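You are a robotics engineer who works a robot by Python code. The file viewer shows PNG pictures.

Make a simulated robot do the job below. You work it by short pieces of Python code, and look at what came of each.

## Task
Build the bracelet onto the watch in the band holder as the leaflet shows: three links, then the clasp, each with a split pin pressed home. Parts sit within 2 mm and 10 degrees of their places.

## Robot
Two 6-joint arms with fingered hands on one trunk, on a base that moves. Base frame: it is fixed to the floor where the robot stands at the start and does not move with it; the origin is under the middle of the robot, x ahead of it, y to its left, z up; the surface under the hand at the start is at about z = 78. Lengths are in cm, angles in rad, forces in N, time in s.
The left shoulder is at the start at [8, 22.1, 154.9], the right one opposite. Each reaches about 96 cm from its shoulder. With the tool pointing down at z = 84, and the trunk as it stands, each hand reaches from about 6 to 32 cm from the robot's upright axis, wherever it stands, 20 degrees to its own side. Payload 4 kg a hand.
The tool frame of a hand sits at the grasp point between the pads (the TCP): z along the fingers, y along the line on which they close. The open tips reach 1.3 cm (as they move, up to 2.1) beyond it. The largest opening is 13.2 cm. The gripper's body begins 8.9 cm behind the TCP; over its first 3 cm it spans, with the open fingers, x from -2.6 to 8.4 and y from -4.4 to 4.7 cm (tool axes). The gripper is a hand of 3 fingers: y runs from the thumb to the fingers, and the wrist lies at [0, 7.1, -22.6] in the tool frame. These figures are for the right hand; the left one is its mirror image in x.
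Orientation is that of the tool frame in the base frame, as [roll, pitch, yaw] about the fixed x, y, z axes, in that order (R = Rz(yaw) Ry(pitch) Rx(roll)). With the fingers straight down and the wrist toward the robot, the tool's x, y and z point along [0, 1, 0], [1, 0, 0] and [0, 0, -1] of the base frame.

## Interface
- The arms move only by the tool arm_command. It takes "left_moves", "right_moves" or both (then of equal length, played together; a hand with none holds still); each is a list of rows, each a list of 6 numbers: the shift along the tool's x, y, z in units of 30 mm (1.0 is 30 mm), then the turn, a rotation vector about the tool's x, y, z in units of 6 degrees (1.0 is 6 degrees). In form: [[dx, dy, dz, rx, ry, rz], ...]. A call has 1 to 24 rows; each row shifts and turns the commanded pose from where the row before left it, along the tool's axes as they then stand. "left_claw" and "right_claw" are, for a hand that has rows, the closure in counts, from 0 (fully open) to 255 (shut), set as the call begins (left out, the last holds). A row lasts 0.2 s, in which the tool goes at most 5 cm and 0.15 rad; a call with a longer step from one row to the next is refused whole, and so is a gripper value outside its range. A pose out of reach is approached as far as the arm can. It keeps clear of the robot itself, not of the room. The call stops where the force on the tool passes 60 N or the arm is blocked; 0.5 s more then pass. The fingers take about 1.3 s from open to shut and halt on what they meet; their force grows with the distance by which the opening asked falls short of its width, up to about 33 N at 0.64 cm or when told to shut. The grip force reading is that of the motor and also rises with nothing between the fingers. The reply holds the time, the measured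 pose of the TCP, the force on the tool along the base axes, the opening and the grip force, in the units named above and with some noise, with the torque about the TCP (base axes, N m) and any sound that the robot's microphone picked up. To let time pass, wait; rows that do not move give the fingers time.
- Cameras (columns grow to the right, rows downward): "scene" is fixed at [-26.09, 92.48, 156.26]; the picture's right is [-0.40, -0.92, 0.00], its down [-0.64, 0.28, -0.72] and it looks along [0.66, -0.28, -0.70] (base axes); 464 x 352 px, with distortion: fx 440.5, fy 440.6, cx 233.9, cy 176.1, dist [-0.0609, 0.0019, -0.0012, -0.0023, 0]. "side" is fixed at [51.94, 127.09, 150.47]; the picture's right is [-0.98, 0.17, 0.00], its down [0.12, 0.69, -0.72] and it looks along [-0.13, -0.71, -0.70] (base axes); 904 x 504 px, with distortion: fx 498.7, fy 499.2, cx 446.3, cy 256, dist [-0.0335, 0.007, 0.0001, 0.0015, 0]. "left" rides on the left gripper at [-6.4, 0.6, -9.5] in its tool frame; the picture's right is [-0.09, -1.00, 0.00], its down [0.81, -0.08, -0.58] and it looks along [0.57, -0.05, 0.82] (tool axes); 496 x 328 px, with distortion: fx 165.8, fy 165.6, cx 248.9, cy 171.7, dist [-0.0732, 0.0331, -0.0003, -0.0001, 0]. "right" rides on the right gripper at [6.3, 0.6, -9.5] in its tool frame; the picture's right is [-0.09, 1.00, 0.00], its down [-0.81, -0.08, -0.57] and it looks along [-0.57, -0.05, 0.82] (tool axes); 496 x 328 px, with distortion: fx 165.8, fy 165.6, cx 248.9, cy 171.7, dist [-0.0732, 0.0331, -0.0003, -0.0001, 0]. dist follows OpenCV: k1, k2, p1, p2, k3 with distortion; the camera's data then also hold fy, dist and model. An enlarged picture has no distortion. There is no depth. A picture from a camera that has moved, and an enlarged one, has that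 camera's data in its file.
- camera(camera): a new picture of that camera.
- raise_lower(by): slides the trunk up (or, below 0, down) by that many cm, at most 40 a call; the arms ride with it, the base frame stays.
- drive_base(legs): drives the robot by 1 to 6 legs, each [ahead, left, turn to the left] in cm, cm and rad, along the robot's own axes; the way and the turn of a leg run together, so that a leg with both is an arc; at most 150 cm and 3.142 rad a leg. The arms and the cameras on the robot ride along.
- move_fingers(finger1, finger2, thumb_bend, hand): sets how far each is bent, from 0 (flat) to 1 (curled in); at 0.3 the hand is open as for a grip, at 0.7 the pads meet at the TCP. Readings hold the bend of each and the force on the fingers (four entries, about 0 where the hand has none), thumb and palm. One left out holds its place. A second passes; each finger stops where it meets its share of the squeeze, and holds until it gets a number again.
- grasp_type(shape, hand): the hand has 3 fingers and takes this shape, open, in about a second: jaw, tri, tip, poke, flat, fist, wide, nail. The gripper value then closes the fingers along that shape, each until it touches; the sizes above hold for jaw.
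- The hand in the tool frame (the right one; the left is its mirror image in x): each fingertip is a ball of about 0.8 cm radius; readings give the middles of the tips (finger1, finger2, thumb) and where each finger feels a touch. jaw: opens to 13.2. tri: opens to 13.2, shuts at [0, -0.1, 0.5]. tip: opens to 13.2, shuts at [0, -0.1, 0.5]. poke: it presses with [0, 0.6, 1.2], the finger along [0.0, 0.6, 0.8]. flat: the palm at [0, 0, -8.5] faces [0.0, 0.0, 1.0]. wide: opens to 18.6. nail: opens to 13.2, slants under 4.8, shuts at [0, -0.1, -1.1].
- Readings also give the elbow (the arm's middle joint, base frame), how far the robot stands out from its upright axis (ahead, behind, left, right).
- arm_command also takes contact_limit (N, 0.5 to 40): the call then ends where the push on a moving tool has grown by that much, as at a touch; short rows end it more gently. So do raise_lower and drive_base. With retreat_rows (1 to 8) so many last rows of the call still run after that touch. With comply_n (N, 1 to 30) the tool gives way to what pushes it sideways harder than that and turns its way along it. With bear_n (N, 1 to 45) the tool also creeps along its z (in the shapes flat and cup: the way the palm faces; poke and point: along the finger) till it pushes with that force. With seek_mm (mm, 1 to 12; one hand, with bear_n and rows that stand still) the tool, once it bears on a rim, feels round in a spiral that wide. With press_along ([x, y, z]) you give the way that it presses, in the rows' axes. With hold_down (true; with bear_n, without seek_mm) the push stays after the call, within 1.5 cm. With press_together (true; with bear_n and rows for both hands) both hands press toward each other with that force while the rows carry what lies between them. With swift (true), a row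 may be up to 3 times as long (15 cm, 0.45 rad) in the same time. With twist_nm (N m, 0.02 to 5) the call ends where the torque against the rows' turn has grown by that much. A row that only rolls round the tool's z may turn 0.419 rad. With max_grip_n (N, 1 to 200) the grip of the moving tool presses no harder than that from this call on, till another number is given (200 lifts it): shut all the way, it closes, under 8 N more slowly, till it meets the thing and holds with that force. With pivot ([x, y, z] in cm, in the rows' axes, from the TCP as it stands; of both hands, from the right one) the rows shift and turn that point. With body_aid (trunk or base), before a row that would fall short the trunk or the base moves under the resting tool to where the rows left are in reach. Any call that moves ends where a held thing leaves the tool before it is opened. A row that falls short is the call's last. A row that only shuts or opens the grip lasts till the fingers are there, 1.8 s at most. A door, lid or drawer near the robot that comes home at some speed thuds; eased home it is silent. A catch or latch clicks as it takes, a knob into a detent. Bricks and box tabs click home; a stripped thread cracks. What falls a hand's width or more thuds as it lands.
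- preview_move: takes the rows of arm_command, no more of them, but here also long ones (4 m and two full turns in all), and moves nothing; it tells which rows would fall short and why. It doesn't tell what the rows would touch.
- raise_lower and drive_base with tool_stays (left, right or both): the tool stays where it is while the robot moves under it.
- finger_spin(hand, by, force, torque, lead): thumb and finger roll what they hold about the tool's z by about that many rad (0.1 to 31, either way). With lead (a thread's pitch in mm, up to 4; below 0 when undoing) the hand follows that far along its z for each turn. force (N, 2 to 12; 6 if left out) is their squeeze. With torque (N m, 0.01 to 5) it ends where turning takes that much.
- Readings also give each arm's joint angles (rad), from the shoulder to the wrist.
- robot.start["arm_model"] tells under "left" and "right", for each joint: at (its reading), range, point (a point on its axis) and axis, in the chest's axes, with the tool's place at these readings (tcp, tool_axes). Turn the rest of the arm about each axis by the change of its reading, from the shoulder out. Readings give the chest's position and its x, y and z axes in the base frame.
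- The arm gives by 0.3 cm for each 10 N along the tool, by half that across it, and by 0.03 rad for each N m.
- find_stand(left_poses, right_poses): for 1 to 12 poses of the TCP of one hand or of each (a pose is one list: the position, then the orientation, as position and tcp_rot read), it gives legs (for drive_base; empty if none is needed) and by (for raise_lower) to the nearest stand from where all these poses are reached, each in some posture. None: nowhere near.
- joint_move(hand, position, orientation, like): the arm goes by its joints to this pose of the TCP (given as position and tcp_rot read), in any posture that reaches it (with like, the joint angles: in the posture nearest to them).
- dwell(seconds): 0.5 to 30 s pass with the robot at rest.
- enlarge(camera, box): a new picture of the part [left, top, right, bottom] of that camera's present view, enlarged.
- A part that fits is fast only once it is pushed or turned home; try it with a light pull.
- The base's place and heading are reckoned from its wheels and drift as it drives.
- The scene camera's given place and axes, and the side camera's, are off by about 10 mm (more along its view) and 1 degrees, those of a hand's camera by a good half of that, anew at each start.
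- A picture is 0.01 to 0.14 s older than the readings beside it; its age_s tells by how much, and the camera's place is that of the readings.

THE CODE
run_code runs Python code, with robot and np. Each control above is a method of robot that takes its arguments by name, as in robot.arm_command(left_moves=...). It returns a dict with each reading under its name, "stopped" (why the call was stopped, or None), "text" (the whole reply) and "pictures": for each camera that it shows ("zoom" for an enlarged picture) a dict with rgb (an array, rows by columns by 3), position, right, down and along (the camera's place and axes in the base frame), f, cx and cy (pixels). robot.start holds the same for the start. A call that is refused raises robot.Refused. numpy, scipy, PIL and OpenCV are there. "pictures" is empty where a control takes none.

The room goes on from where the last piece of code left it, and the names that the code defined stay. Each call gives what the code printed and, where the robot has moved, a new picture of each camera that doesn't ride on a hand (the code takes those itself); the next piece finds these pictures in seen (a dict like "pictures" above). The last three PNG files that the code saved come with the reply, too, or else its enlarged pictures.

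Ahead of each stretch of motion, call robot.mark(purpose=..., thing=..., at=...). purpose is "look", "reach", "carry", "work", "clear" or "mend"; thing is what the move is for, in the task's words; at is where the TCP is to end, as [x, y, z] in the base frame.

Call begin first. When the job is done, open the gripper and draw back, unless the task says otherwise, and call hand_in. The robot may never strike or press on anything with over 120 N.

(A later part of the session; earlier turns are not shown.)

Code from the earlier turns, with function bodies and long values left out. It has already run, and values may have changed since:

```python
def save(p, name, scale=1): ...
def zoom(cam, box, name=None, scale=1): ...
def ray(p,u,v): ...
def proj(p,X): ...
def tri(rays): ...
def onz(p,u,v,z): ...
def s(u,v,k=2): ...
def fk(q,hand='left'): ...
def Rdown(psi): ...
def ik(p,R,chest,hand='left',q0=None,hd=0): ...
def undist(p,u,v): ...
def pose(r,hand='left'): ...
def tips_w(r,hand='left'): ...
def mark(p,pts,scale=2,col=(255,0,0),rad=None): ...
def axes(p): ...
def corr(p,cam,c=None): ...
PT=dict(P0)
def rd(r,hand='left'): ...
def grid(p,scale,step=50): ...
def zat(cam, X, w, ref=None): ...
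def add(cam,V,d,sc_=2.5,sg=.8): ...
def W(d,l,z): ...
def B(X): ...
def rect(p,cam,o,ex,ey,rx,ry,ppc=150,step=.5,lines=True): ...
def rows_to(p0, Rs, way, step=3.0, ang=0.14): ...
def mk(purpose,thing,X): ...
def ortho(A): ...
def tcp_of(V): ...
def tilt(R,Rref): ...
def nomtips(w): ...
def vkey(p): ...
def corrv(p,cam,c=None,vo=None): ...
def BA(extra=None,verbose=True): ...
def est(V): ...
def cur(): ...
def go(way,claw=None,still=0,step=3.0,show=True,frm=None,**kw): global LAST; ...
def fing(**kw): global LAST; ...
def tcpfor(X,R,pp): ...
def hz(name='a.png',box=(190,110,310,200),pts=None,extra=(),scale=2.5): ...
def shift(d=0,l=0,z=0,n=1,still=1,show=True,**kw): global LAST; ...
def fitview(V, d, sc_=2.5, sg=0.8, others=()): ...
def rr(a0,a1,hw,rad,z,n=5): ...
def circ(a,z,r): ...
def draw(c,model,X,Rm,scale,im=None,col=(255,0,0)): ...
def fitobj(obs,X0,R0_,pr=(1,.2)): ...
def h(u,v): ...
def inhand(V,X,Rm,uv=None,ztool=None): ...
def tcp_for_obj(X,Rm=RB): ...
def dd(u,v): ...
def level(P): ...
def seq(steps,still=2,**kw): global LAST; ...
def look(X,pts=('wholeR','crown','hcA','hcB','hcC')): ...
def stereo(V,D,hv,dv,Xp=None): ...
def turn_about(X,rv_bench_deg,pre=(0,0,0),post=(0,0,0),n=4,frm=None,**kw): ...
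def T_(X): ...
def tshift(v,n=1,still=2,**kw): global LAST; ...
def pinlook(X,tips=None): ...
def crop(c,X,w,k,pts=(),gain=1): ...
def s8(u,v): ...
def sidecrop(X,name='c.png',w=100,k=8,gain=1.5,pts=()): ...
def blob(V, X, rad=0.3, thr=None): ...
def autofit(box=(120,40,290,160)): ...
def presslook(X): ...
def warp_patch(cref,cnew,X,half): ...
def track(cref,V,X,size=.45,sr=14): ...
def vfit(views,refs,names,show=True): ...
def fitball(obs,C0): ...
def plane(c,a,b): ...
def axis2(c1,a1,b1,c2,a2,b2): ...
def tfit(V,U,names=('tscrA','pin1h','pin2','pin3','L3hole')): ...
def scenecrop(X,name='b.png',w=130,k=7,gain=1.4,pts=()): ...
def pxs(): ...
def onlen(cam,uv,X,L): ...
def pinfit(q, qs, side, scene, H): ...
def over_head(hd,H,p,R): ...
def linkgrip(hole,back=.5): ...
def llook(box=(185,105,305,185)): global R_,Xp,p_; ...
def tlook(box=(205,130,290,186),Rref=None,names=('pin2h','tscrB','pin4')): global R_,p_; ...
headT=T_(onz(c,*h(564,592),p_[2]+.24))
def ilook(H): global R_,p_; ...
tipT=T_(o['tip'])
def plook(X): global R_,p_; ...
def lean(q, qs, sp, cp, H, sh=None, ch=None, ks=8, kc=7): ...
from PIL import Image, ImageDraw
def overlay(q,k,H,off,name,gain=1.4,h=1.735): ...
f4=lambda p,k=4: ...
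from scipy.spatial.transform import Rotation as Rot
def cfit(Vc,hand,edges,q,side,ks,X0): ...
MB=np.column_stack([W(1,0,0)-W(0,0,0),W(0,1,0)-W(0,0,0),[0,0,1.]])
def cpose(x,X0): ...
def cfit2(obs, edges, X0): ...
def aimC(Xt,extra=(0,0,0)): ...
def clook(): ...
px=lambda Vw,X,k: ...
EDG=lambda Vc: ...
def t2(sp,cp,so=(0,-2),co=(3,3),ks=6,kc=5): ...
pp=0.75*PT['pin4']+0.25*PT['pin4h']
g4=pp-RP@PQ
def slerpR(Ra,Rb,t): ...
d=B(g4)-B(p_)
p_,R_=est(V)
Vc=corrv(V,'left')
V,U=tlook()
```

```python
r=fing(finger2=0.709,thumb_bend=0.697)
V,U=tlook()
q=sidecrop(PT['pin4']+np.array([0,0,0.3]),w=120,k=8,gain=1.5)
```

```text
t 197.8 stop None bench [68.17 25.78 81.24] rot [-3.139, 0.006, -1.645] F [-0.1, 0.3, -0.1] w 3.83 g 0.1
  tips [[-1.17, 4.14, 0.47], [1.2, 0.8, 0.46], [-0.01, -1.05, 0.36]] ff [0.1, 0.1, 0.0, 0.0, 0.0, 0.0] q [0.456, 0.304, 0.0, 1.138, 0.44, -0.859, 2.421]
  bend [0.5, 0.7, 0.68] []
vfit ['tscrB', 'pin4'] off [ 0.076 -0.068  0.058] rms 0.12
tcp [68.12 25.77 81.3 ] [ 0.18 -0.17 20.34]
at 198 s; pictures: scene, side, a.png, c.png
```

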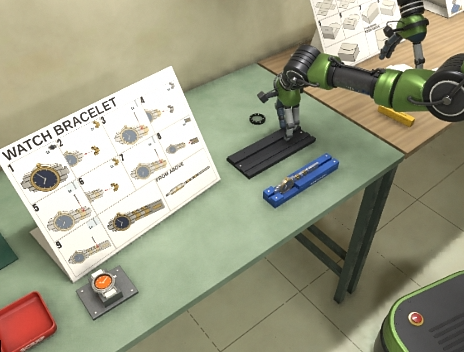

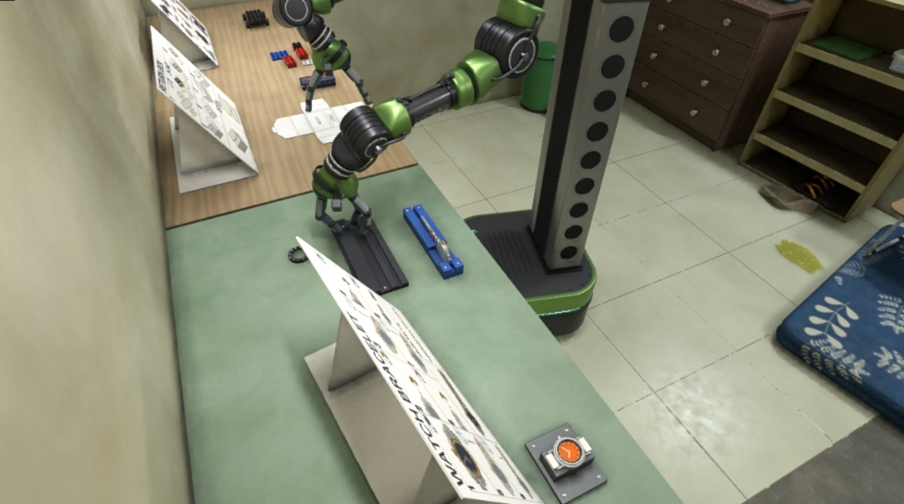

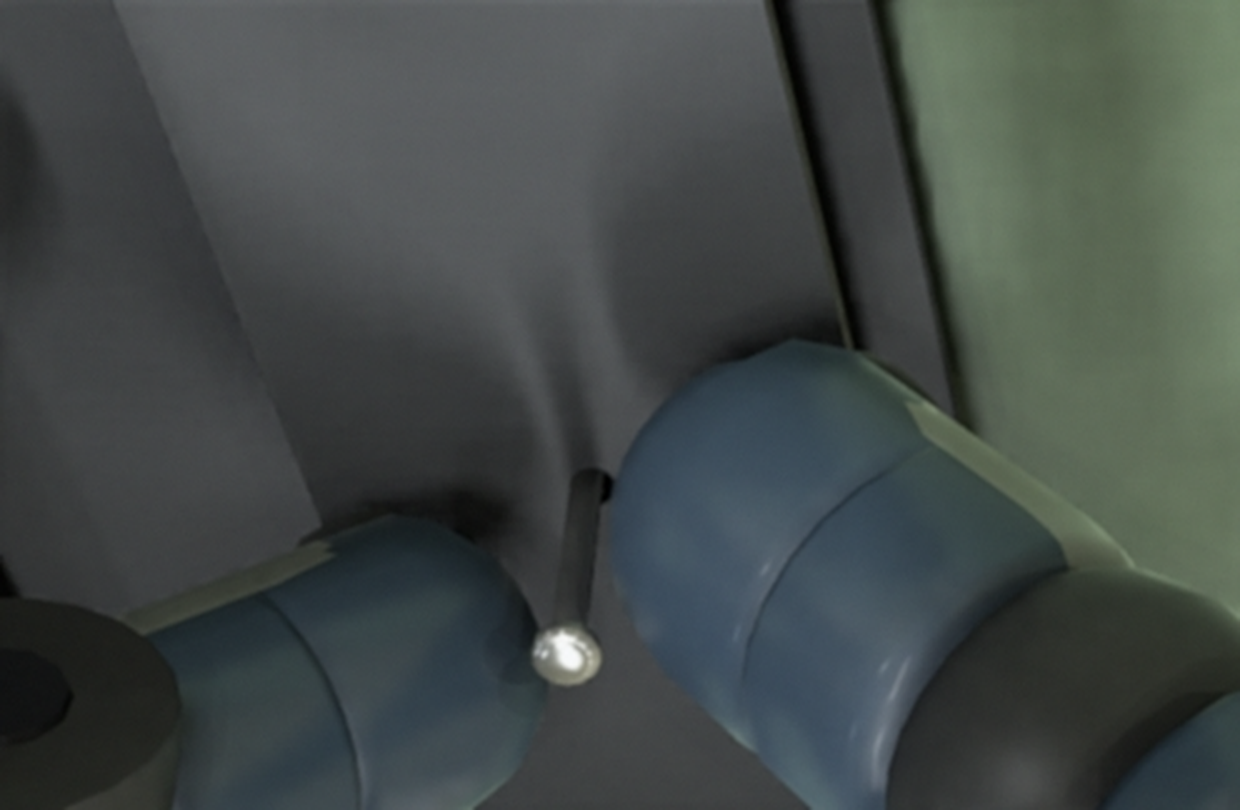

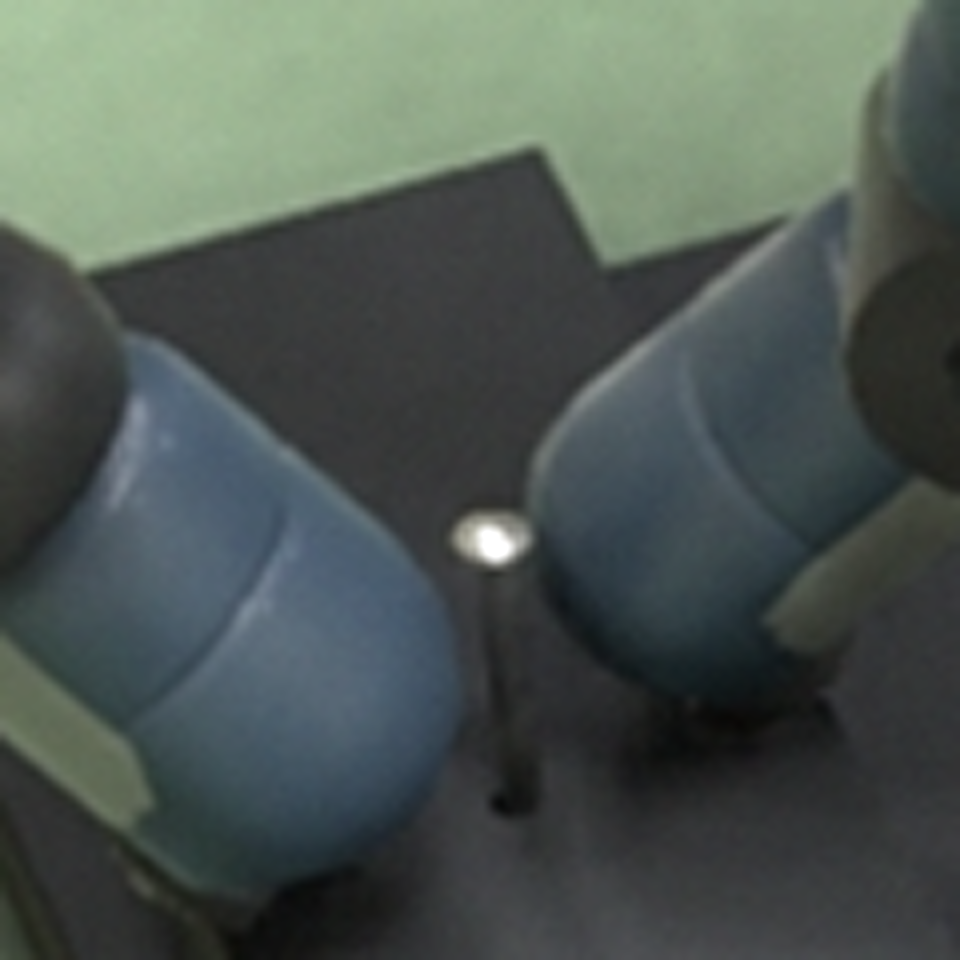

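```python
r=fing(finger2=0.724,thumb_bend=0.711)
V,U=tlook()
q=sidecrop(PT['pin4']+np.array([0,0,0.3]),w=120,k=8,gain=1.5)
```

```text
t 199.0 stop None bench [68.18 25.78 81.24] rot [-3.139, 0.006, -1.645] F [0.7, 0.4, 0.2] w 3.5 g 1.3
  tips [[-1.17, 4.14, 0.47], [1.19, 0.45, 0.28], [0.02, -0.77, 0.3]] ff [0.1, 1.5, 0.0, 0.0, 1.5, 0.0] q [0.456, 0.304, 0.0, 1.138, 0.44, -0.859, 2.421]
  bend [0.5, 0.72, 0.71] [('left_touch', [None, [0.76, -0.06, 0.13], [0.52, -0.17, 0.23]])]
vfit ['tscrB'] off [ 0.026 -0.043  0.027] rms 0.05
tcp [68.08 25.79 81.27] [ 0.19 -0.17 20.34]
at 199 s; pictures: scene, side, a.png, c.png
```

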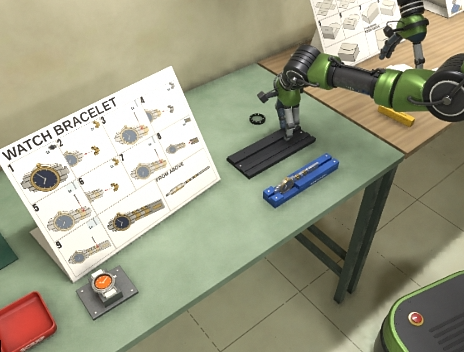

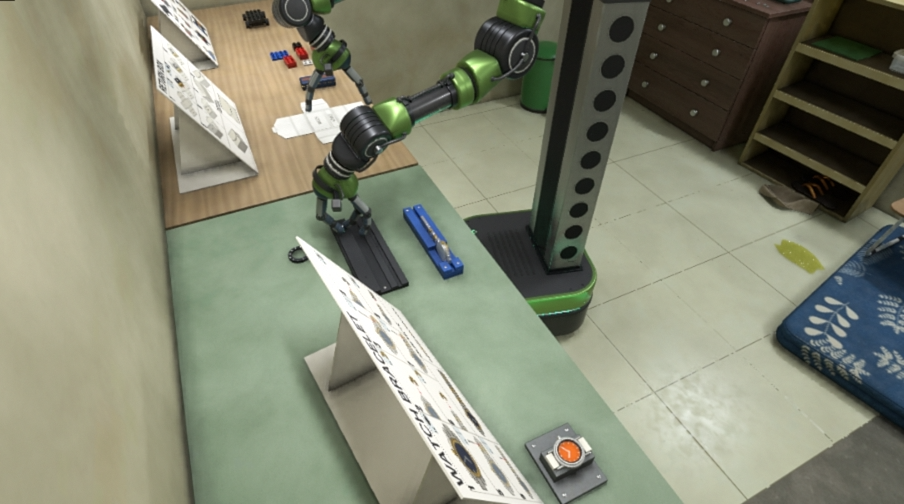

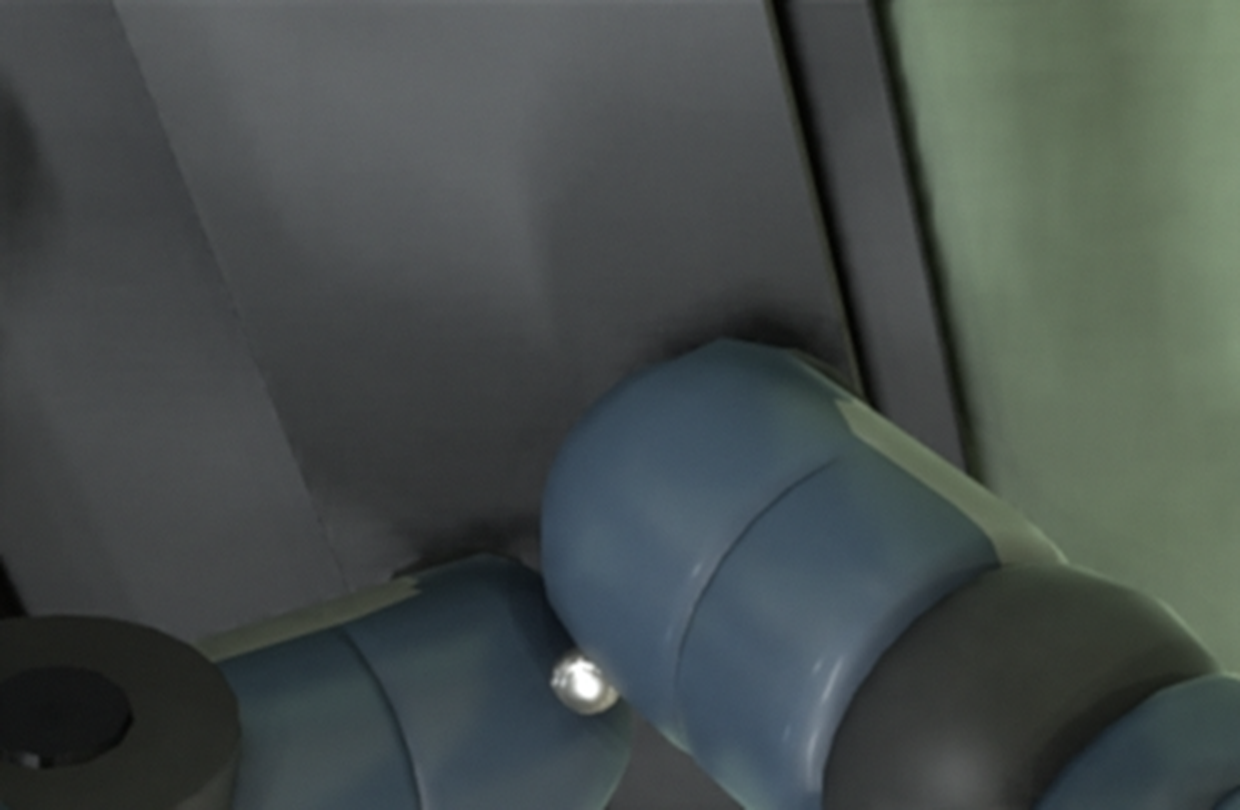

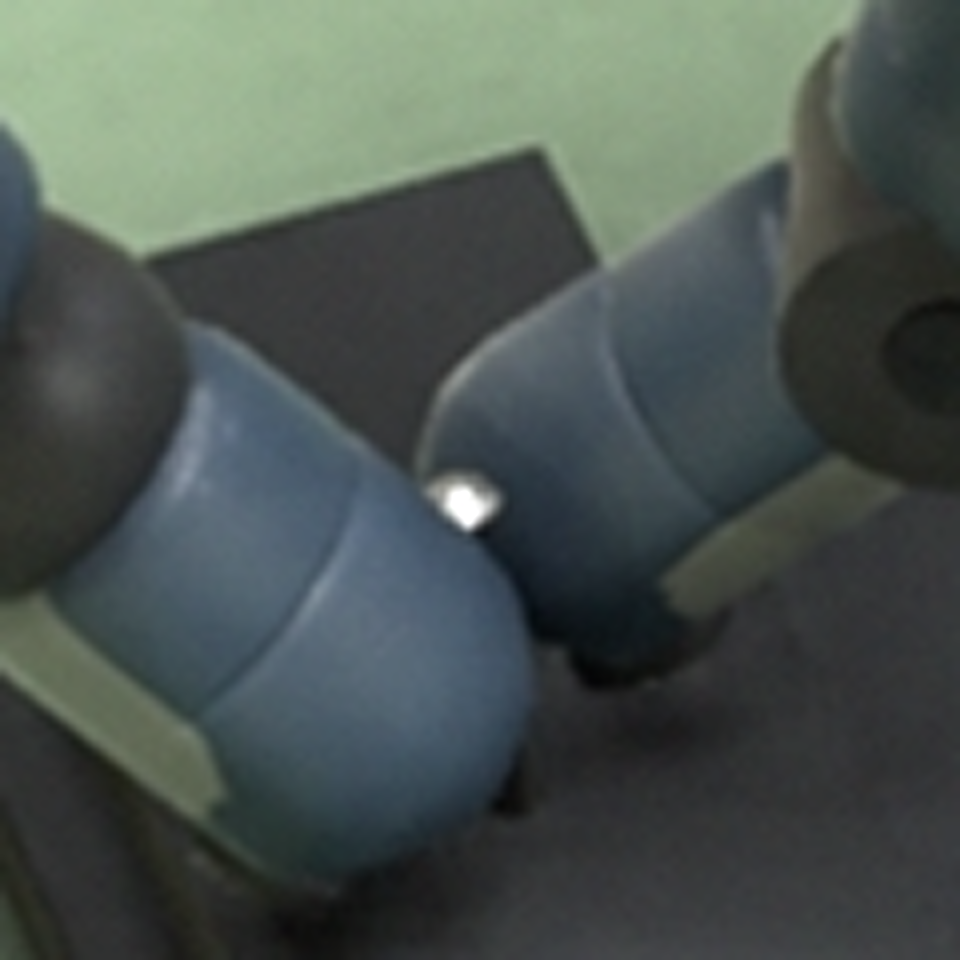

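```python
mk('carry','split pin 4',W(51.68,34.6,83.6))
r=seq([(0,0,.55,3)],still=1)
V,U=tlook()
q=sidecrop(PT['pin4']+np.array([0,0,0.3]),w=120,k=8,gain=1.5)
```

```text
t 200.0 stop None bench [68.11 25.8  81.74] rot [-3.139, 0.004, -1.645] F [-0.6, 0.1, 0.9] w 3.5 g 1.6
  tips [[-1.17, 4.14, 0.47], [1.19, 0.45, 0.28], [0.04, -0.89, 0.39]] ff [0.0, 1.4, 0.0, 0.1, 1.3, 0.1] q [0.457, 0.302, 0.0, 1.155, 0.435, -0.873, 2.428]
   [None, [0.74, -0.06, 0.28], [0.55, -0.19, 0.19]] []
Traceback (most recent call last):
  File "code201", line 3, in <module>
    V,U=tlook()
        ~~~~~^^
  File "code139", line 7, in tlook
    V=zoom('left',box); U=zoom('left',(100,0,496,262)); vfit([U],REFT,list(names)); p_,R_=est(V)
                                                        ~~~~^^^^^^^^^^^^^^^^^^^^^^
  File "code79", line 30, in vfit
    r=least_squares(f,np.zeros(6),x_scale=[1,1,1,.01,.01,.01],loss='soft_l1',f_scale=2); VO[vkey(views[0])]=r.x
  File "code79", line 29, in f
    def f(o): return np.r_[np.concatenate([(proj(corrv(U,'left',vo=o),PT[k])-uv)/.4 for U,k,uv in obs]),o[:3]/.1,o[3:]/.002]
                           ~~~~~~~~~~~~~~^^^^^^^^^^^^^^^^^^^^^^^^^^^^^^^^^^^^^^^^^^^^^^^^^^^^^^^^^^^^^^
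ValueError: need at least one array to concatenate
at 200 s; pictures: scene, side, 726_zoom.png, 727_zoom.png
```

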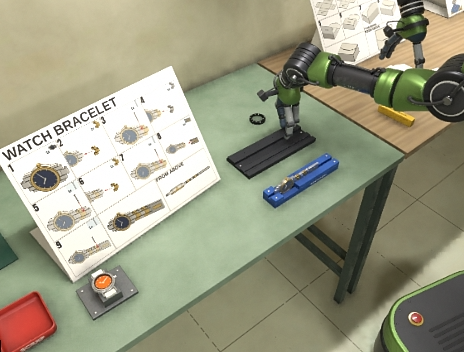

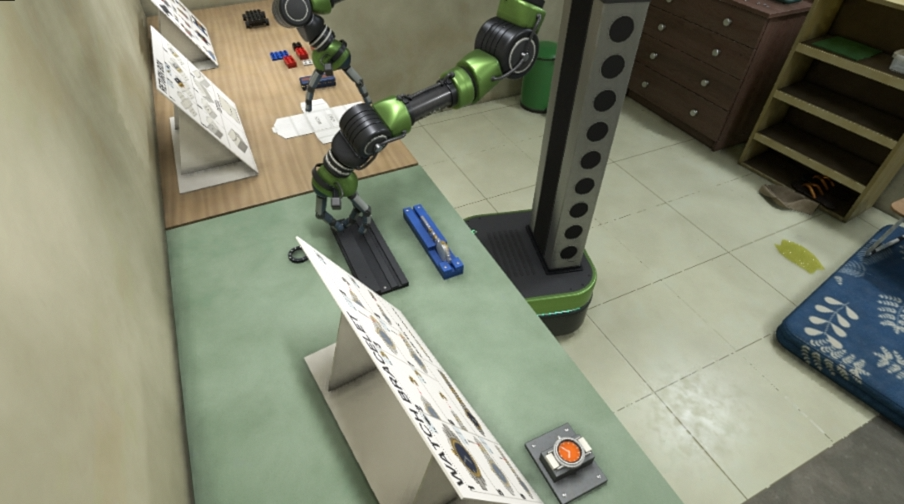

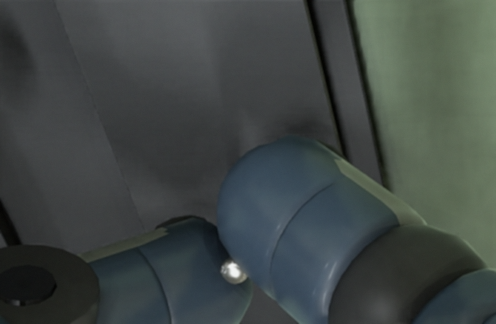

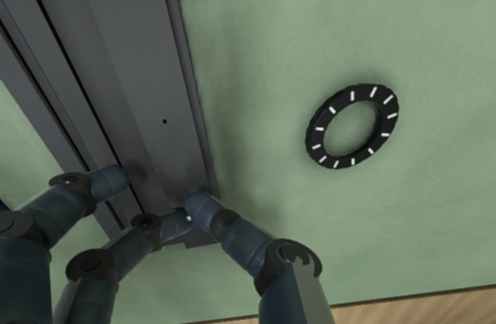

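```python
r=seq([(0,0,.4,2),(0,0,.9,2)],still=1)
V=zoom('left',(205,130,290,186)); Image.fromarray(V['rgb']).resize((1240,810),Image.BICUBIC).save('a.png')
Xv=PT['pin4']+np.array([0,0,0.8])
q=sidecrop(Xv,w=120,k=8,gain=1.7); qs=scenecrop(Xv,gain=1.7)
```

```text
t 201.5 stop None bench [68.1  25.82 83.12] rot [-3.139, 0.006, -1.645] F [0.5, 0.2, -0.7] w 3.5 g 1.0
  tips [[-1.17, 4.14, 0.47], [1.19, 0.45, 0.28], [0.04, -0.89, 0.39]] ff [0.1, 1.4, 0.0, 0.0, 1.4, 0.1] q [0.456, 0.291, 0.0, 1.21, 0.419, -0.913, 2.452]
   [None, [0.72, -0.08, 0.27], [0.49, -0.17, 0.22]] []
at 201 s; pictures: scene, side, a.png, c.png, b.png
```

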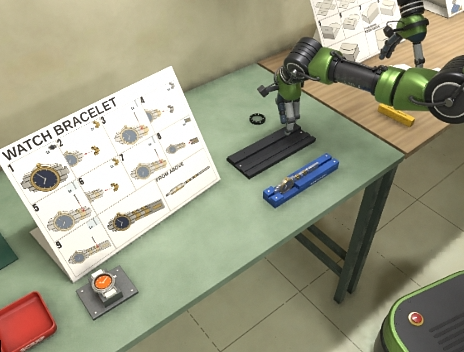

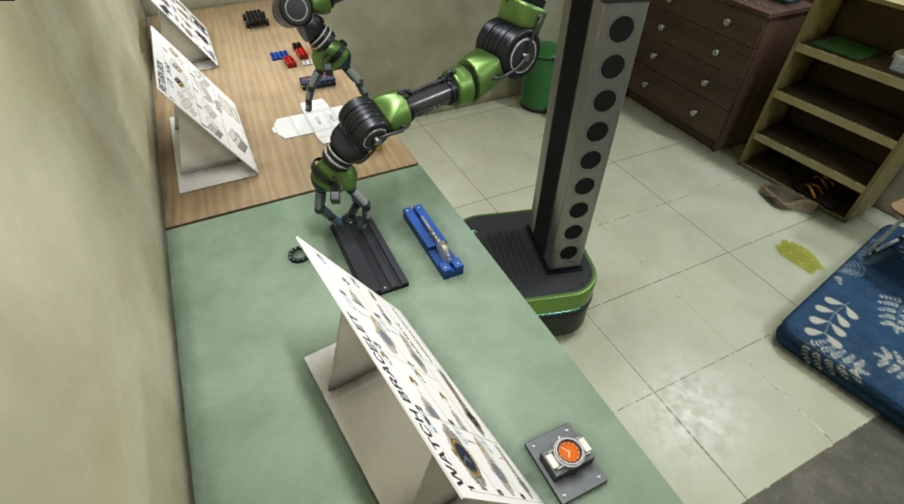

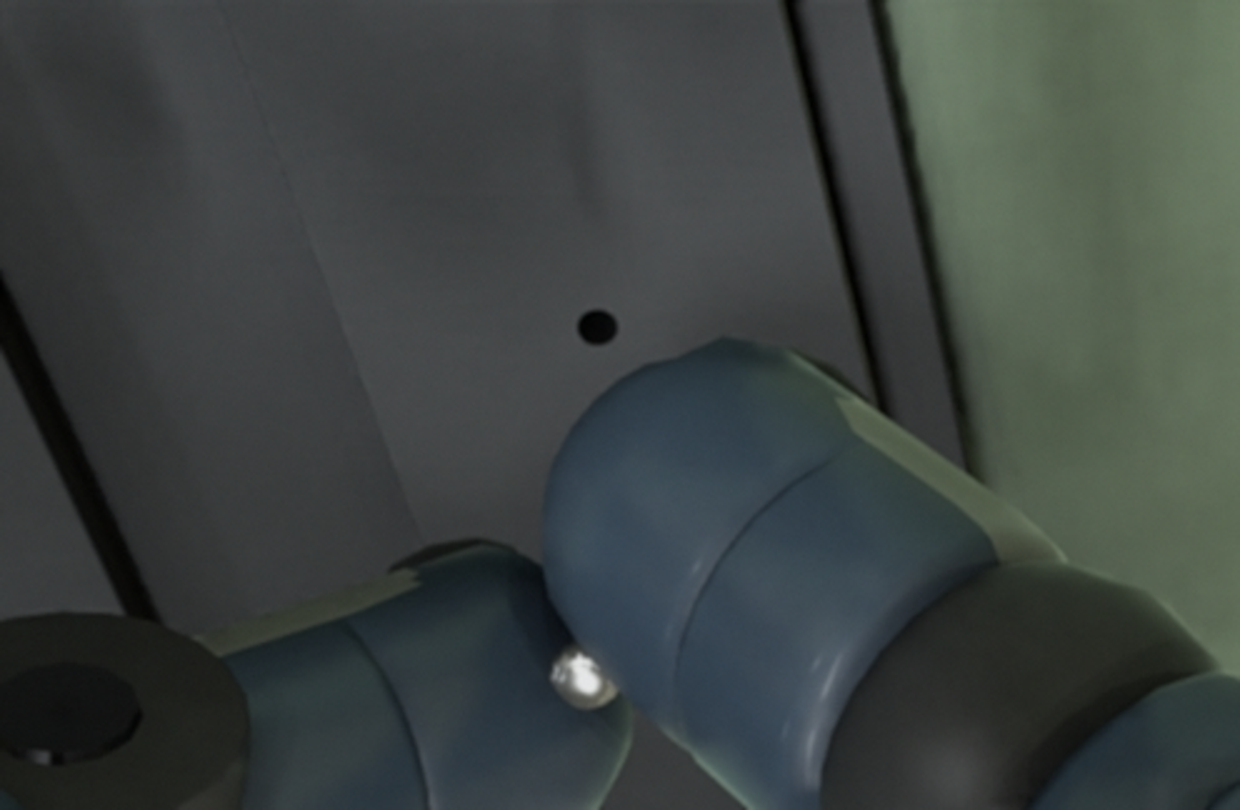

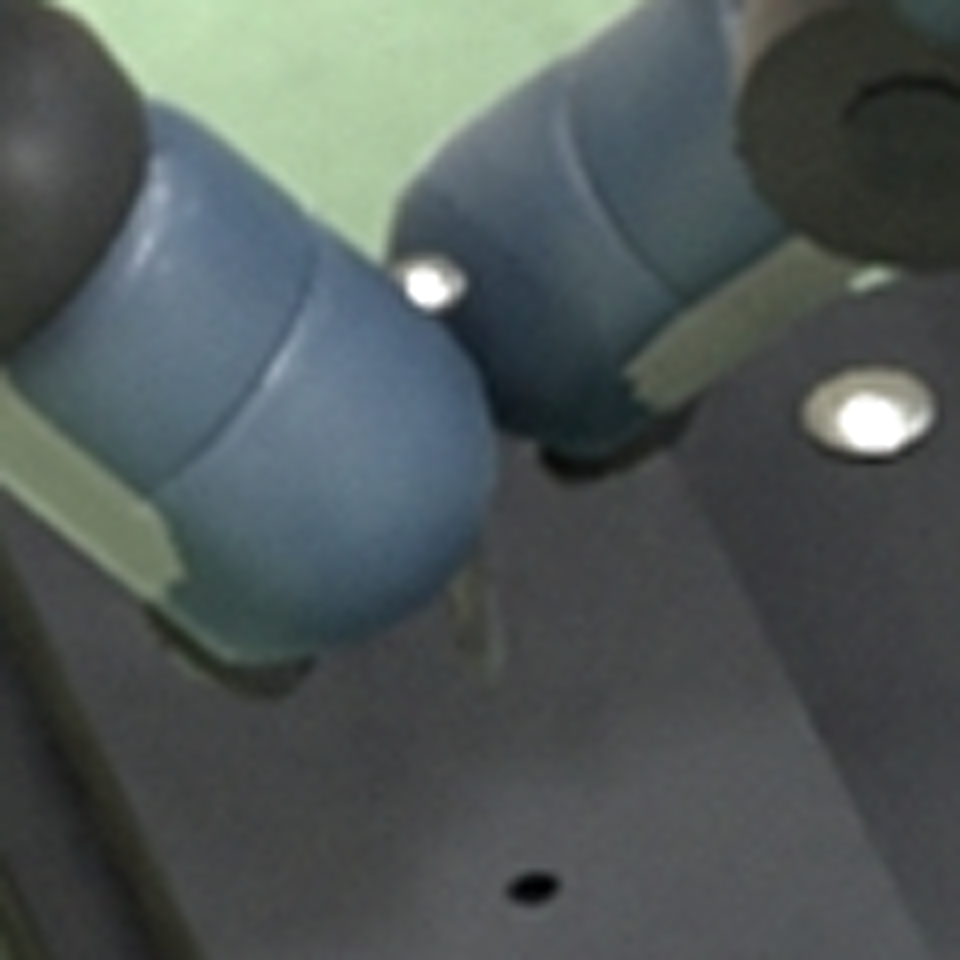

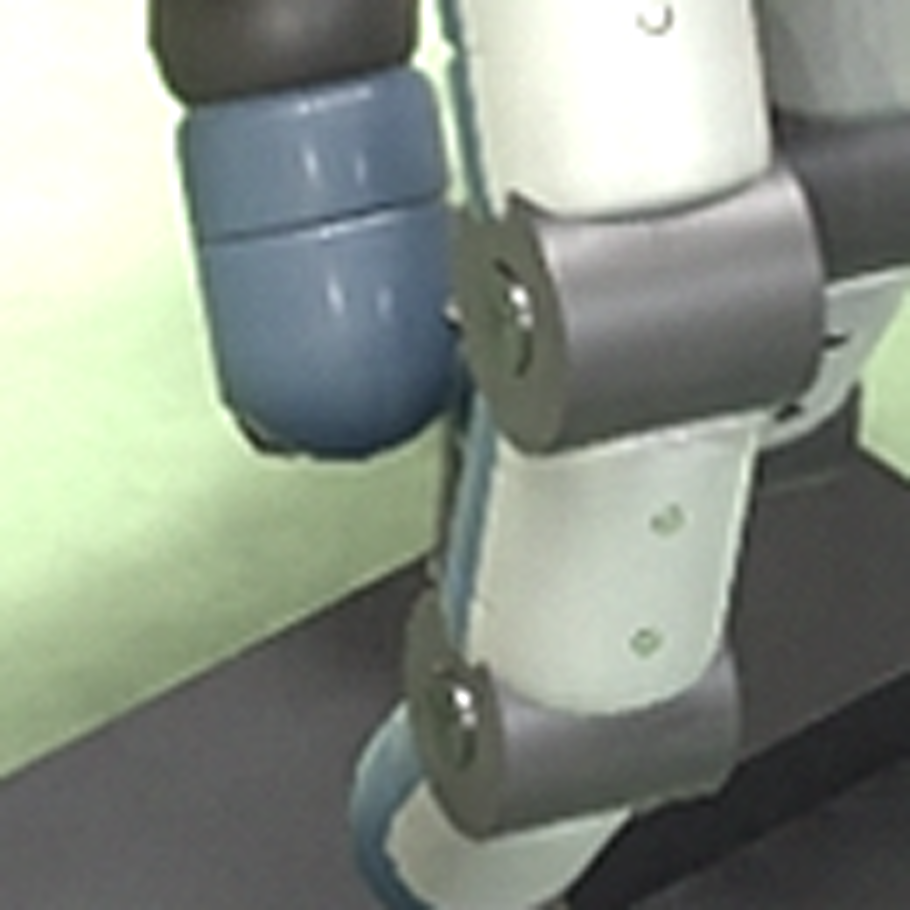

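```python
U=zoom('left',(100,0,496,262))
fitview(V,{'pin4h':(597,327)},others=[(U,{})])
p_,R_=est(V); Vc=corrv(V,'left'); print(B(p_))
print('side hole px',px(q,PT['pin4h'],8))
so=np.array([532,888])-px(q,PT['pin4h'],8); print(so)
sq=lambda u,v:s8(u-so[0],v-so[1])
r_=tri([ray(Vc,*h(584,678)),ray(q,*sq(428,283))]); hd=r_[0]; print('head',B(hd).round(3),r_[1],'tool',(R_.T@(hd-p_)).round(3))
o,dv=ray(q,*sq(483,682))
ts=np.linspace(95,115,4001); P=o+ts[:,None]*dv; e=np.abs(np.linalg.norm(P-hd,axis=1)-2.40)
for i in np.where((e[1:-1]<e[:-2])&(e[1:-1]<e[2:]))[0]+1: print('tip',B(P[i]).round(3),e[i].round(3),'tool',(R_.T@(P[i]-p_)).round(3),px(qs,P[i],7))
print(px(qs,hd,7), headT, tipT if 'tipT' in globals() else None)
```

```text
view off [ 0.007  0.005 -0.004] res [ 0. -0.]
[68.14286278 25.77828588 83.15592679]
side hole px [525. 881.]
[7. 7.]
head [68.082 25.194 83.376] [0.005385376913935652, 0.00538537691392578] tool [ 0.57  -0.14  -0.222]
tip [68.576 27.516 83.023] 0.0 tool [-1.781  0.179  0.139] [149. 440.]
tip [68.116 25.07  80.98 ] 0.0 tool [ 0.684 -0.208  2.174] [445. 578.]
[463. 298.] [ 0.481 -0.044 -0.242] [ 0.495 -0.177  2.085]
at 201 s; pictures: 734_zoom.png
```

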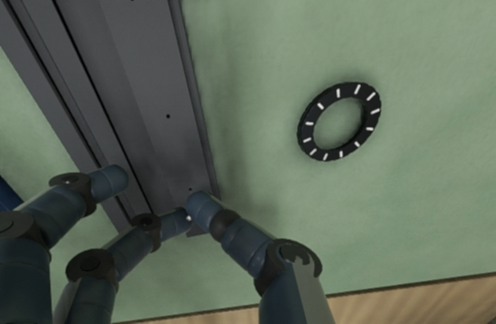

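```python
headT=np.array([0.57,-0.14,-0.222]); tipT=np.array([0.684,-0.208,2.174])
H4=W(51.60,34.055,82.2)
Rt=Rot.from_rotvec(MB@np.radians([2.2,0.8,0])).as_matrix()@R_
pt=H4+np.array([0,0,0.6])-Rt@tipT; print(B(pt))
r=go([(p_+W(-1.5,0.8,1.3)-W(0,0,0),R_),(W(60,30.2,85.6),slerpR(R_,Rt,.5)),(pt+W(2.0,-1.0,0.7)-W(0,0,0),Rt),(pt+W(0.3,-0.15,0.35)-W(0,0,0),Rt),(pt,Rt)],frm=(p_,R_),still=2,step=2.0)
V,U,q,qs=ilook(H4)
```

```text
[51.65801905 34.67976316 85.00084093]
t 204.3 stop None bench [51.53 34.56 85.13] rot [3.118, 0.031, -1.644] F [-0.4, 0.2, -0.5] w 3.5 g 1.5
  tips [[-1.17, 4.14, 0.47], [1.19, 0.45, 0.28], [0.04, -0.89, 0.39]] ff [0.0, 1.5, 0.1, 0.0, 1.4, 0.0] q [0.768, -0.072, 0.0, 1.716, 0.506, -1.183, 2.206]
vfit ['hcE', 'P1', 'P2'] off [ 0.022 -0.016  0.077] rms 0.11
tcp [51.61 34.55 85.08] pred tip [51.55 33.92 82.88] hole [51.6  34.05 82.2 ]
at 204 s; pictures: scene, side, a.png, c.png, b.png
```

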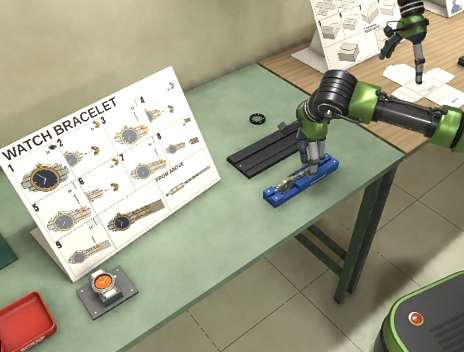

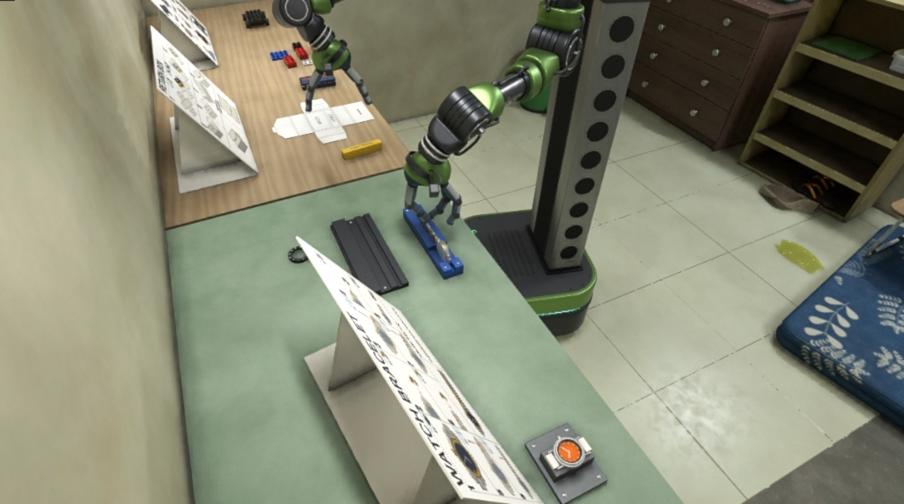

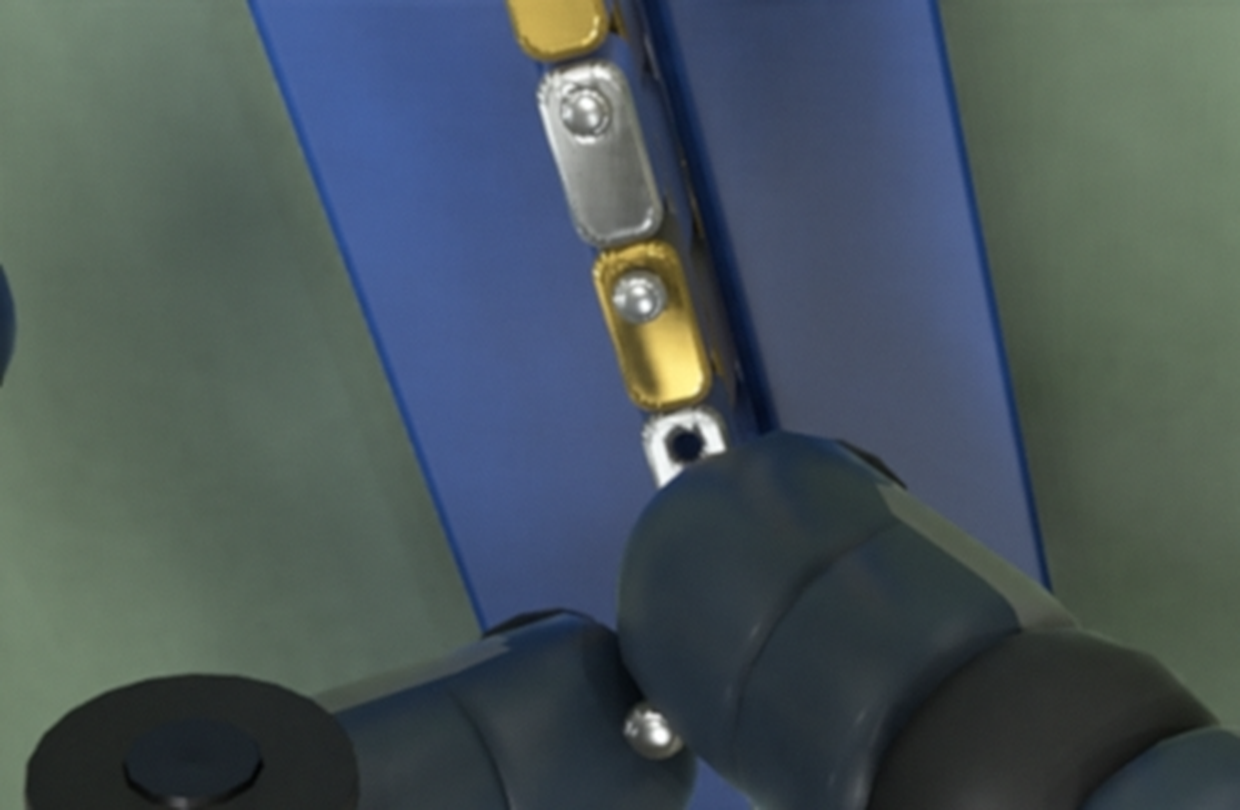

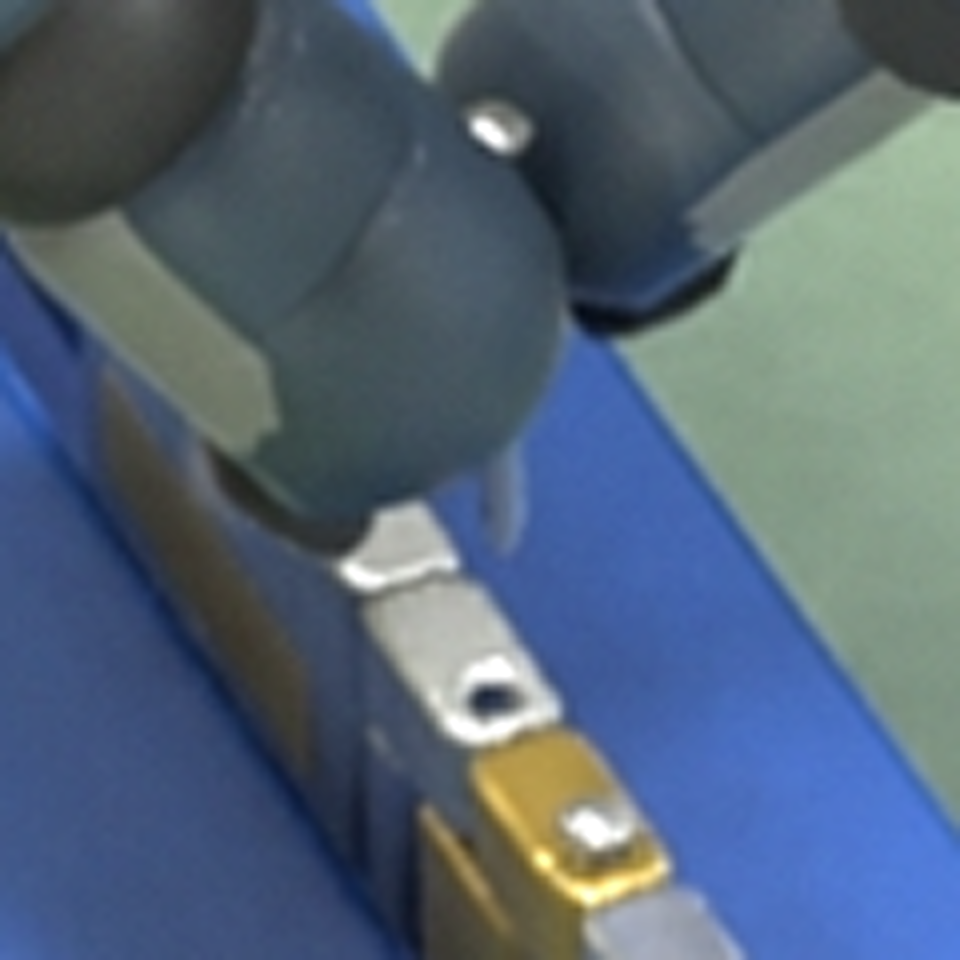

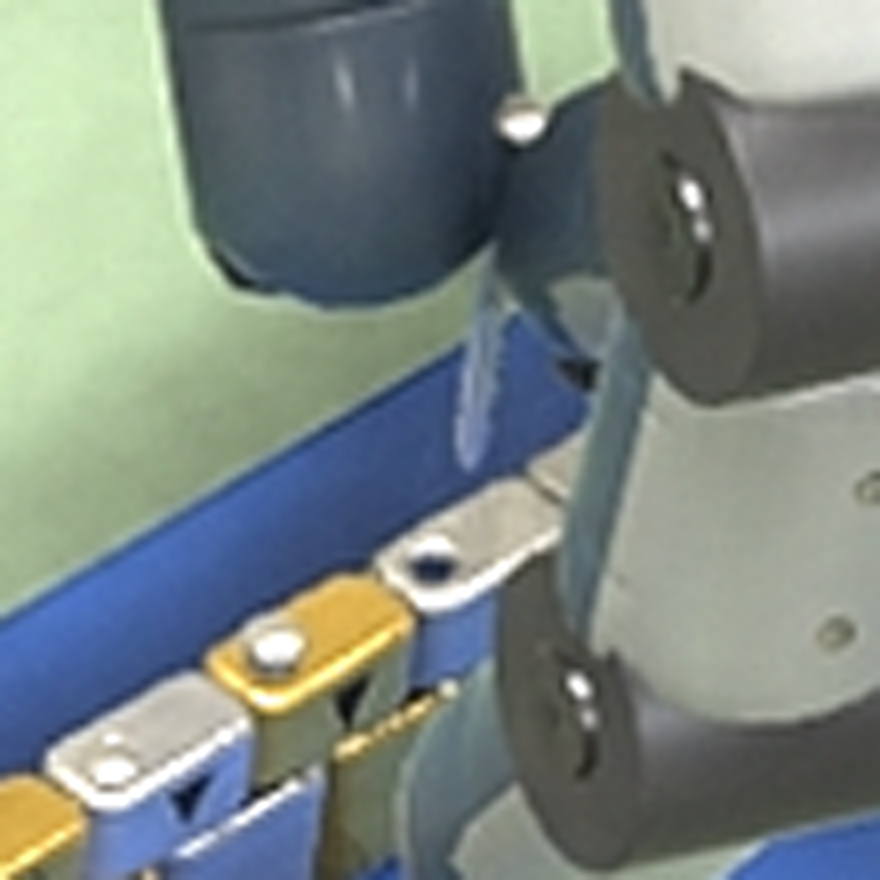

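```python
o=pinfit(q,qs,dict(hole=(491,693),head=(500,127),tip=(505,553)),dict(hole=(432,562),head=(521,121),tip=(469,468)),H4)
print(B(H4))
fitview(V,{'P2':(586,110)},others=[(U,{})]); Vc=corrv(V,'left')
print(B(onz(Vc,*h(640,297),82.33)).round(3),B(onz(Vc,*h(687,445),82.18)).round(3))
```

```text
head [-0.111 -0.049  3.124] 0.004 tool [ 0.55  -0.063 -0.264]
tip [-0.106 -0.057  0.717] 0.007 tool [ 0.631 -0.128  2.142]
len 2.41 axis [-0.002  0.003  1.   ]
offs [-2.  3.] [-3.  2.]
[51.6   34.055 82.2  ]
view off [-0.037 -0.045  0.02 ] res [-0.   0.1]
[51.611 35.198 82.33 ] [51.613 34.058 82.18 ]
at 204 s; pictures: none, as the robot has not moved
```

```python
r=seq([(0.105,0.035,-0.2,3),(0,0,-0.3,5)],still=2)
V,U,q,qs=ilook(H4)
```

```text
t 206.4 stop None bench [51.72 34.81 84.5 ] rot [3.118, 0.031, -1.644] F [-0.4, -0.4, -0.3] w 3.5 g 1.0
  tips [[-1.17, 4.14, 0.47], [1.19, 0.45, 0.28], [0.04, -0.89, 0.39]] ff [0.0, 1.4, 0.0, 0.0, 1.4, 0.0] q [0.768, -0.065, 0.0, 1.696, 0.51, -1.173, 2.199]
  meanF bench [ 0.01 -0.39  0.17]
   [None, [0.7, -0.14, 0.3], [0.49, -0.28, 0.14]] []
vfit ['hcE', 'P1', 'P2', 'P2'] off [0.034 0.006 0.038] rms 0.29
tcp [51.74 34.71 84.65] pred tip [51.67 34.08 82.45] hole [51.6  34.05 82.2 ]
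at 206 s; pictures: scene, side, a.png, c.png, b.png
```

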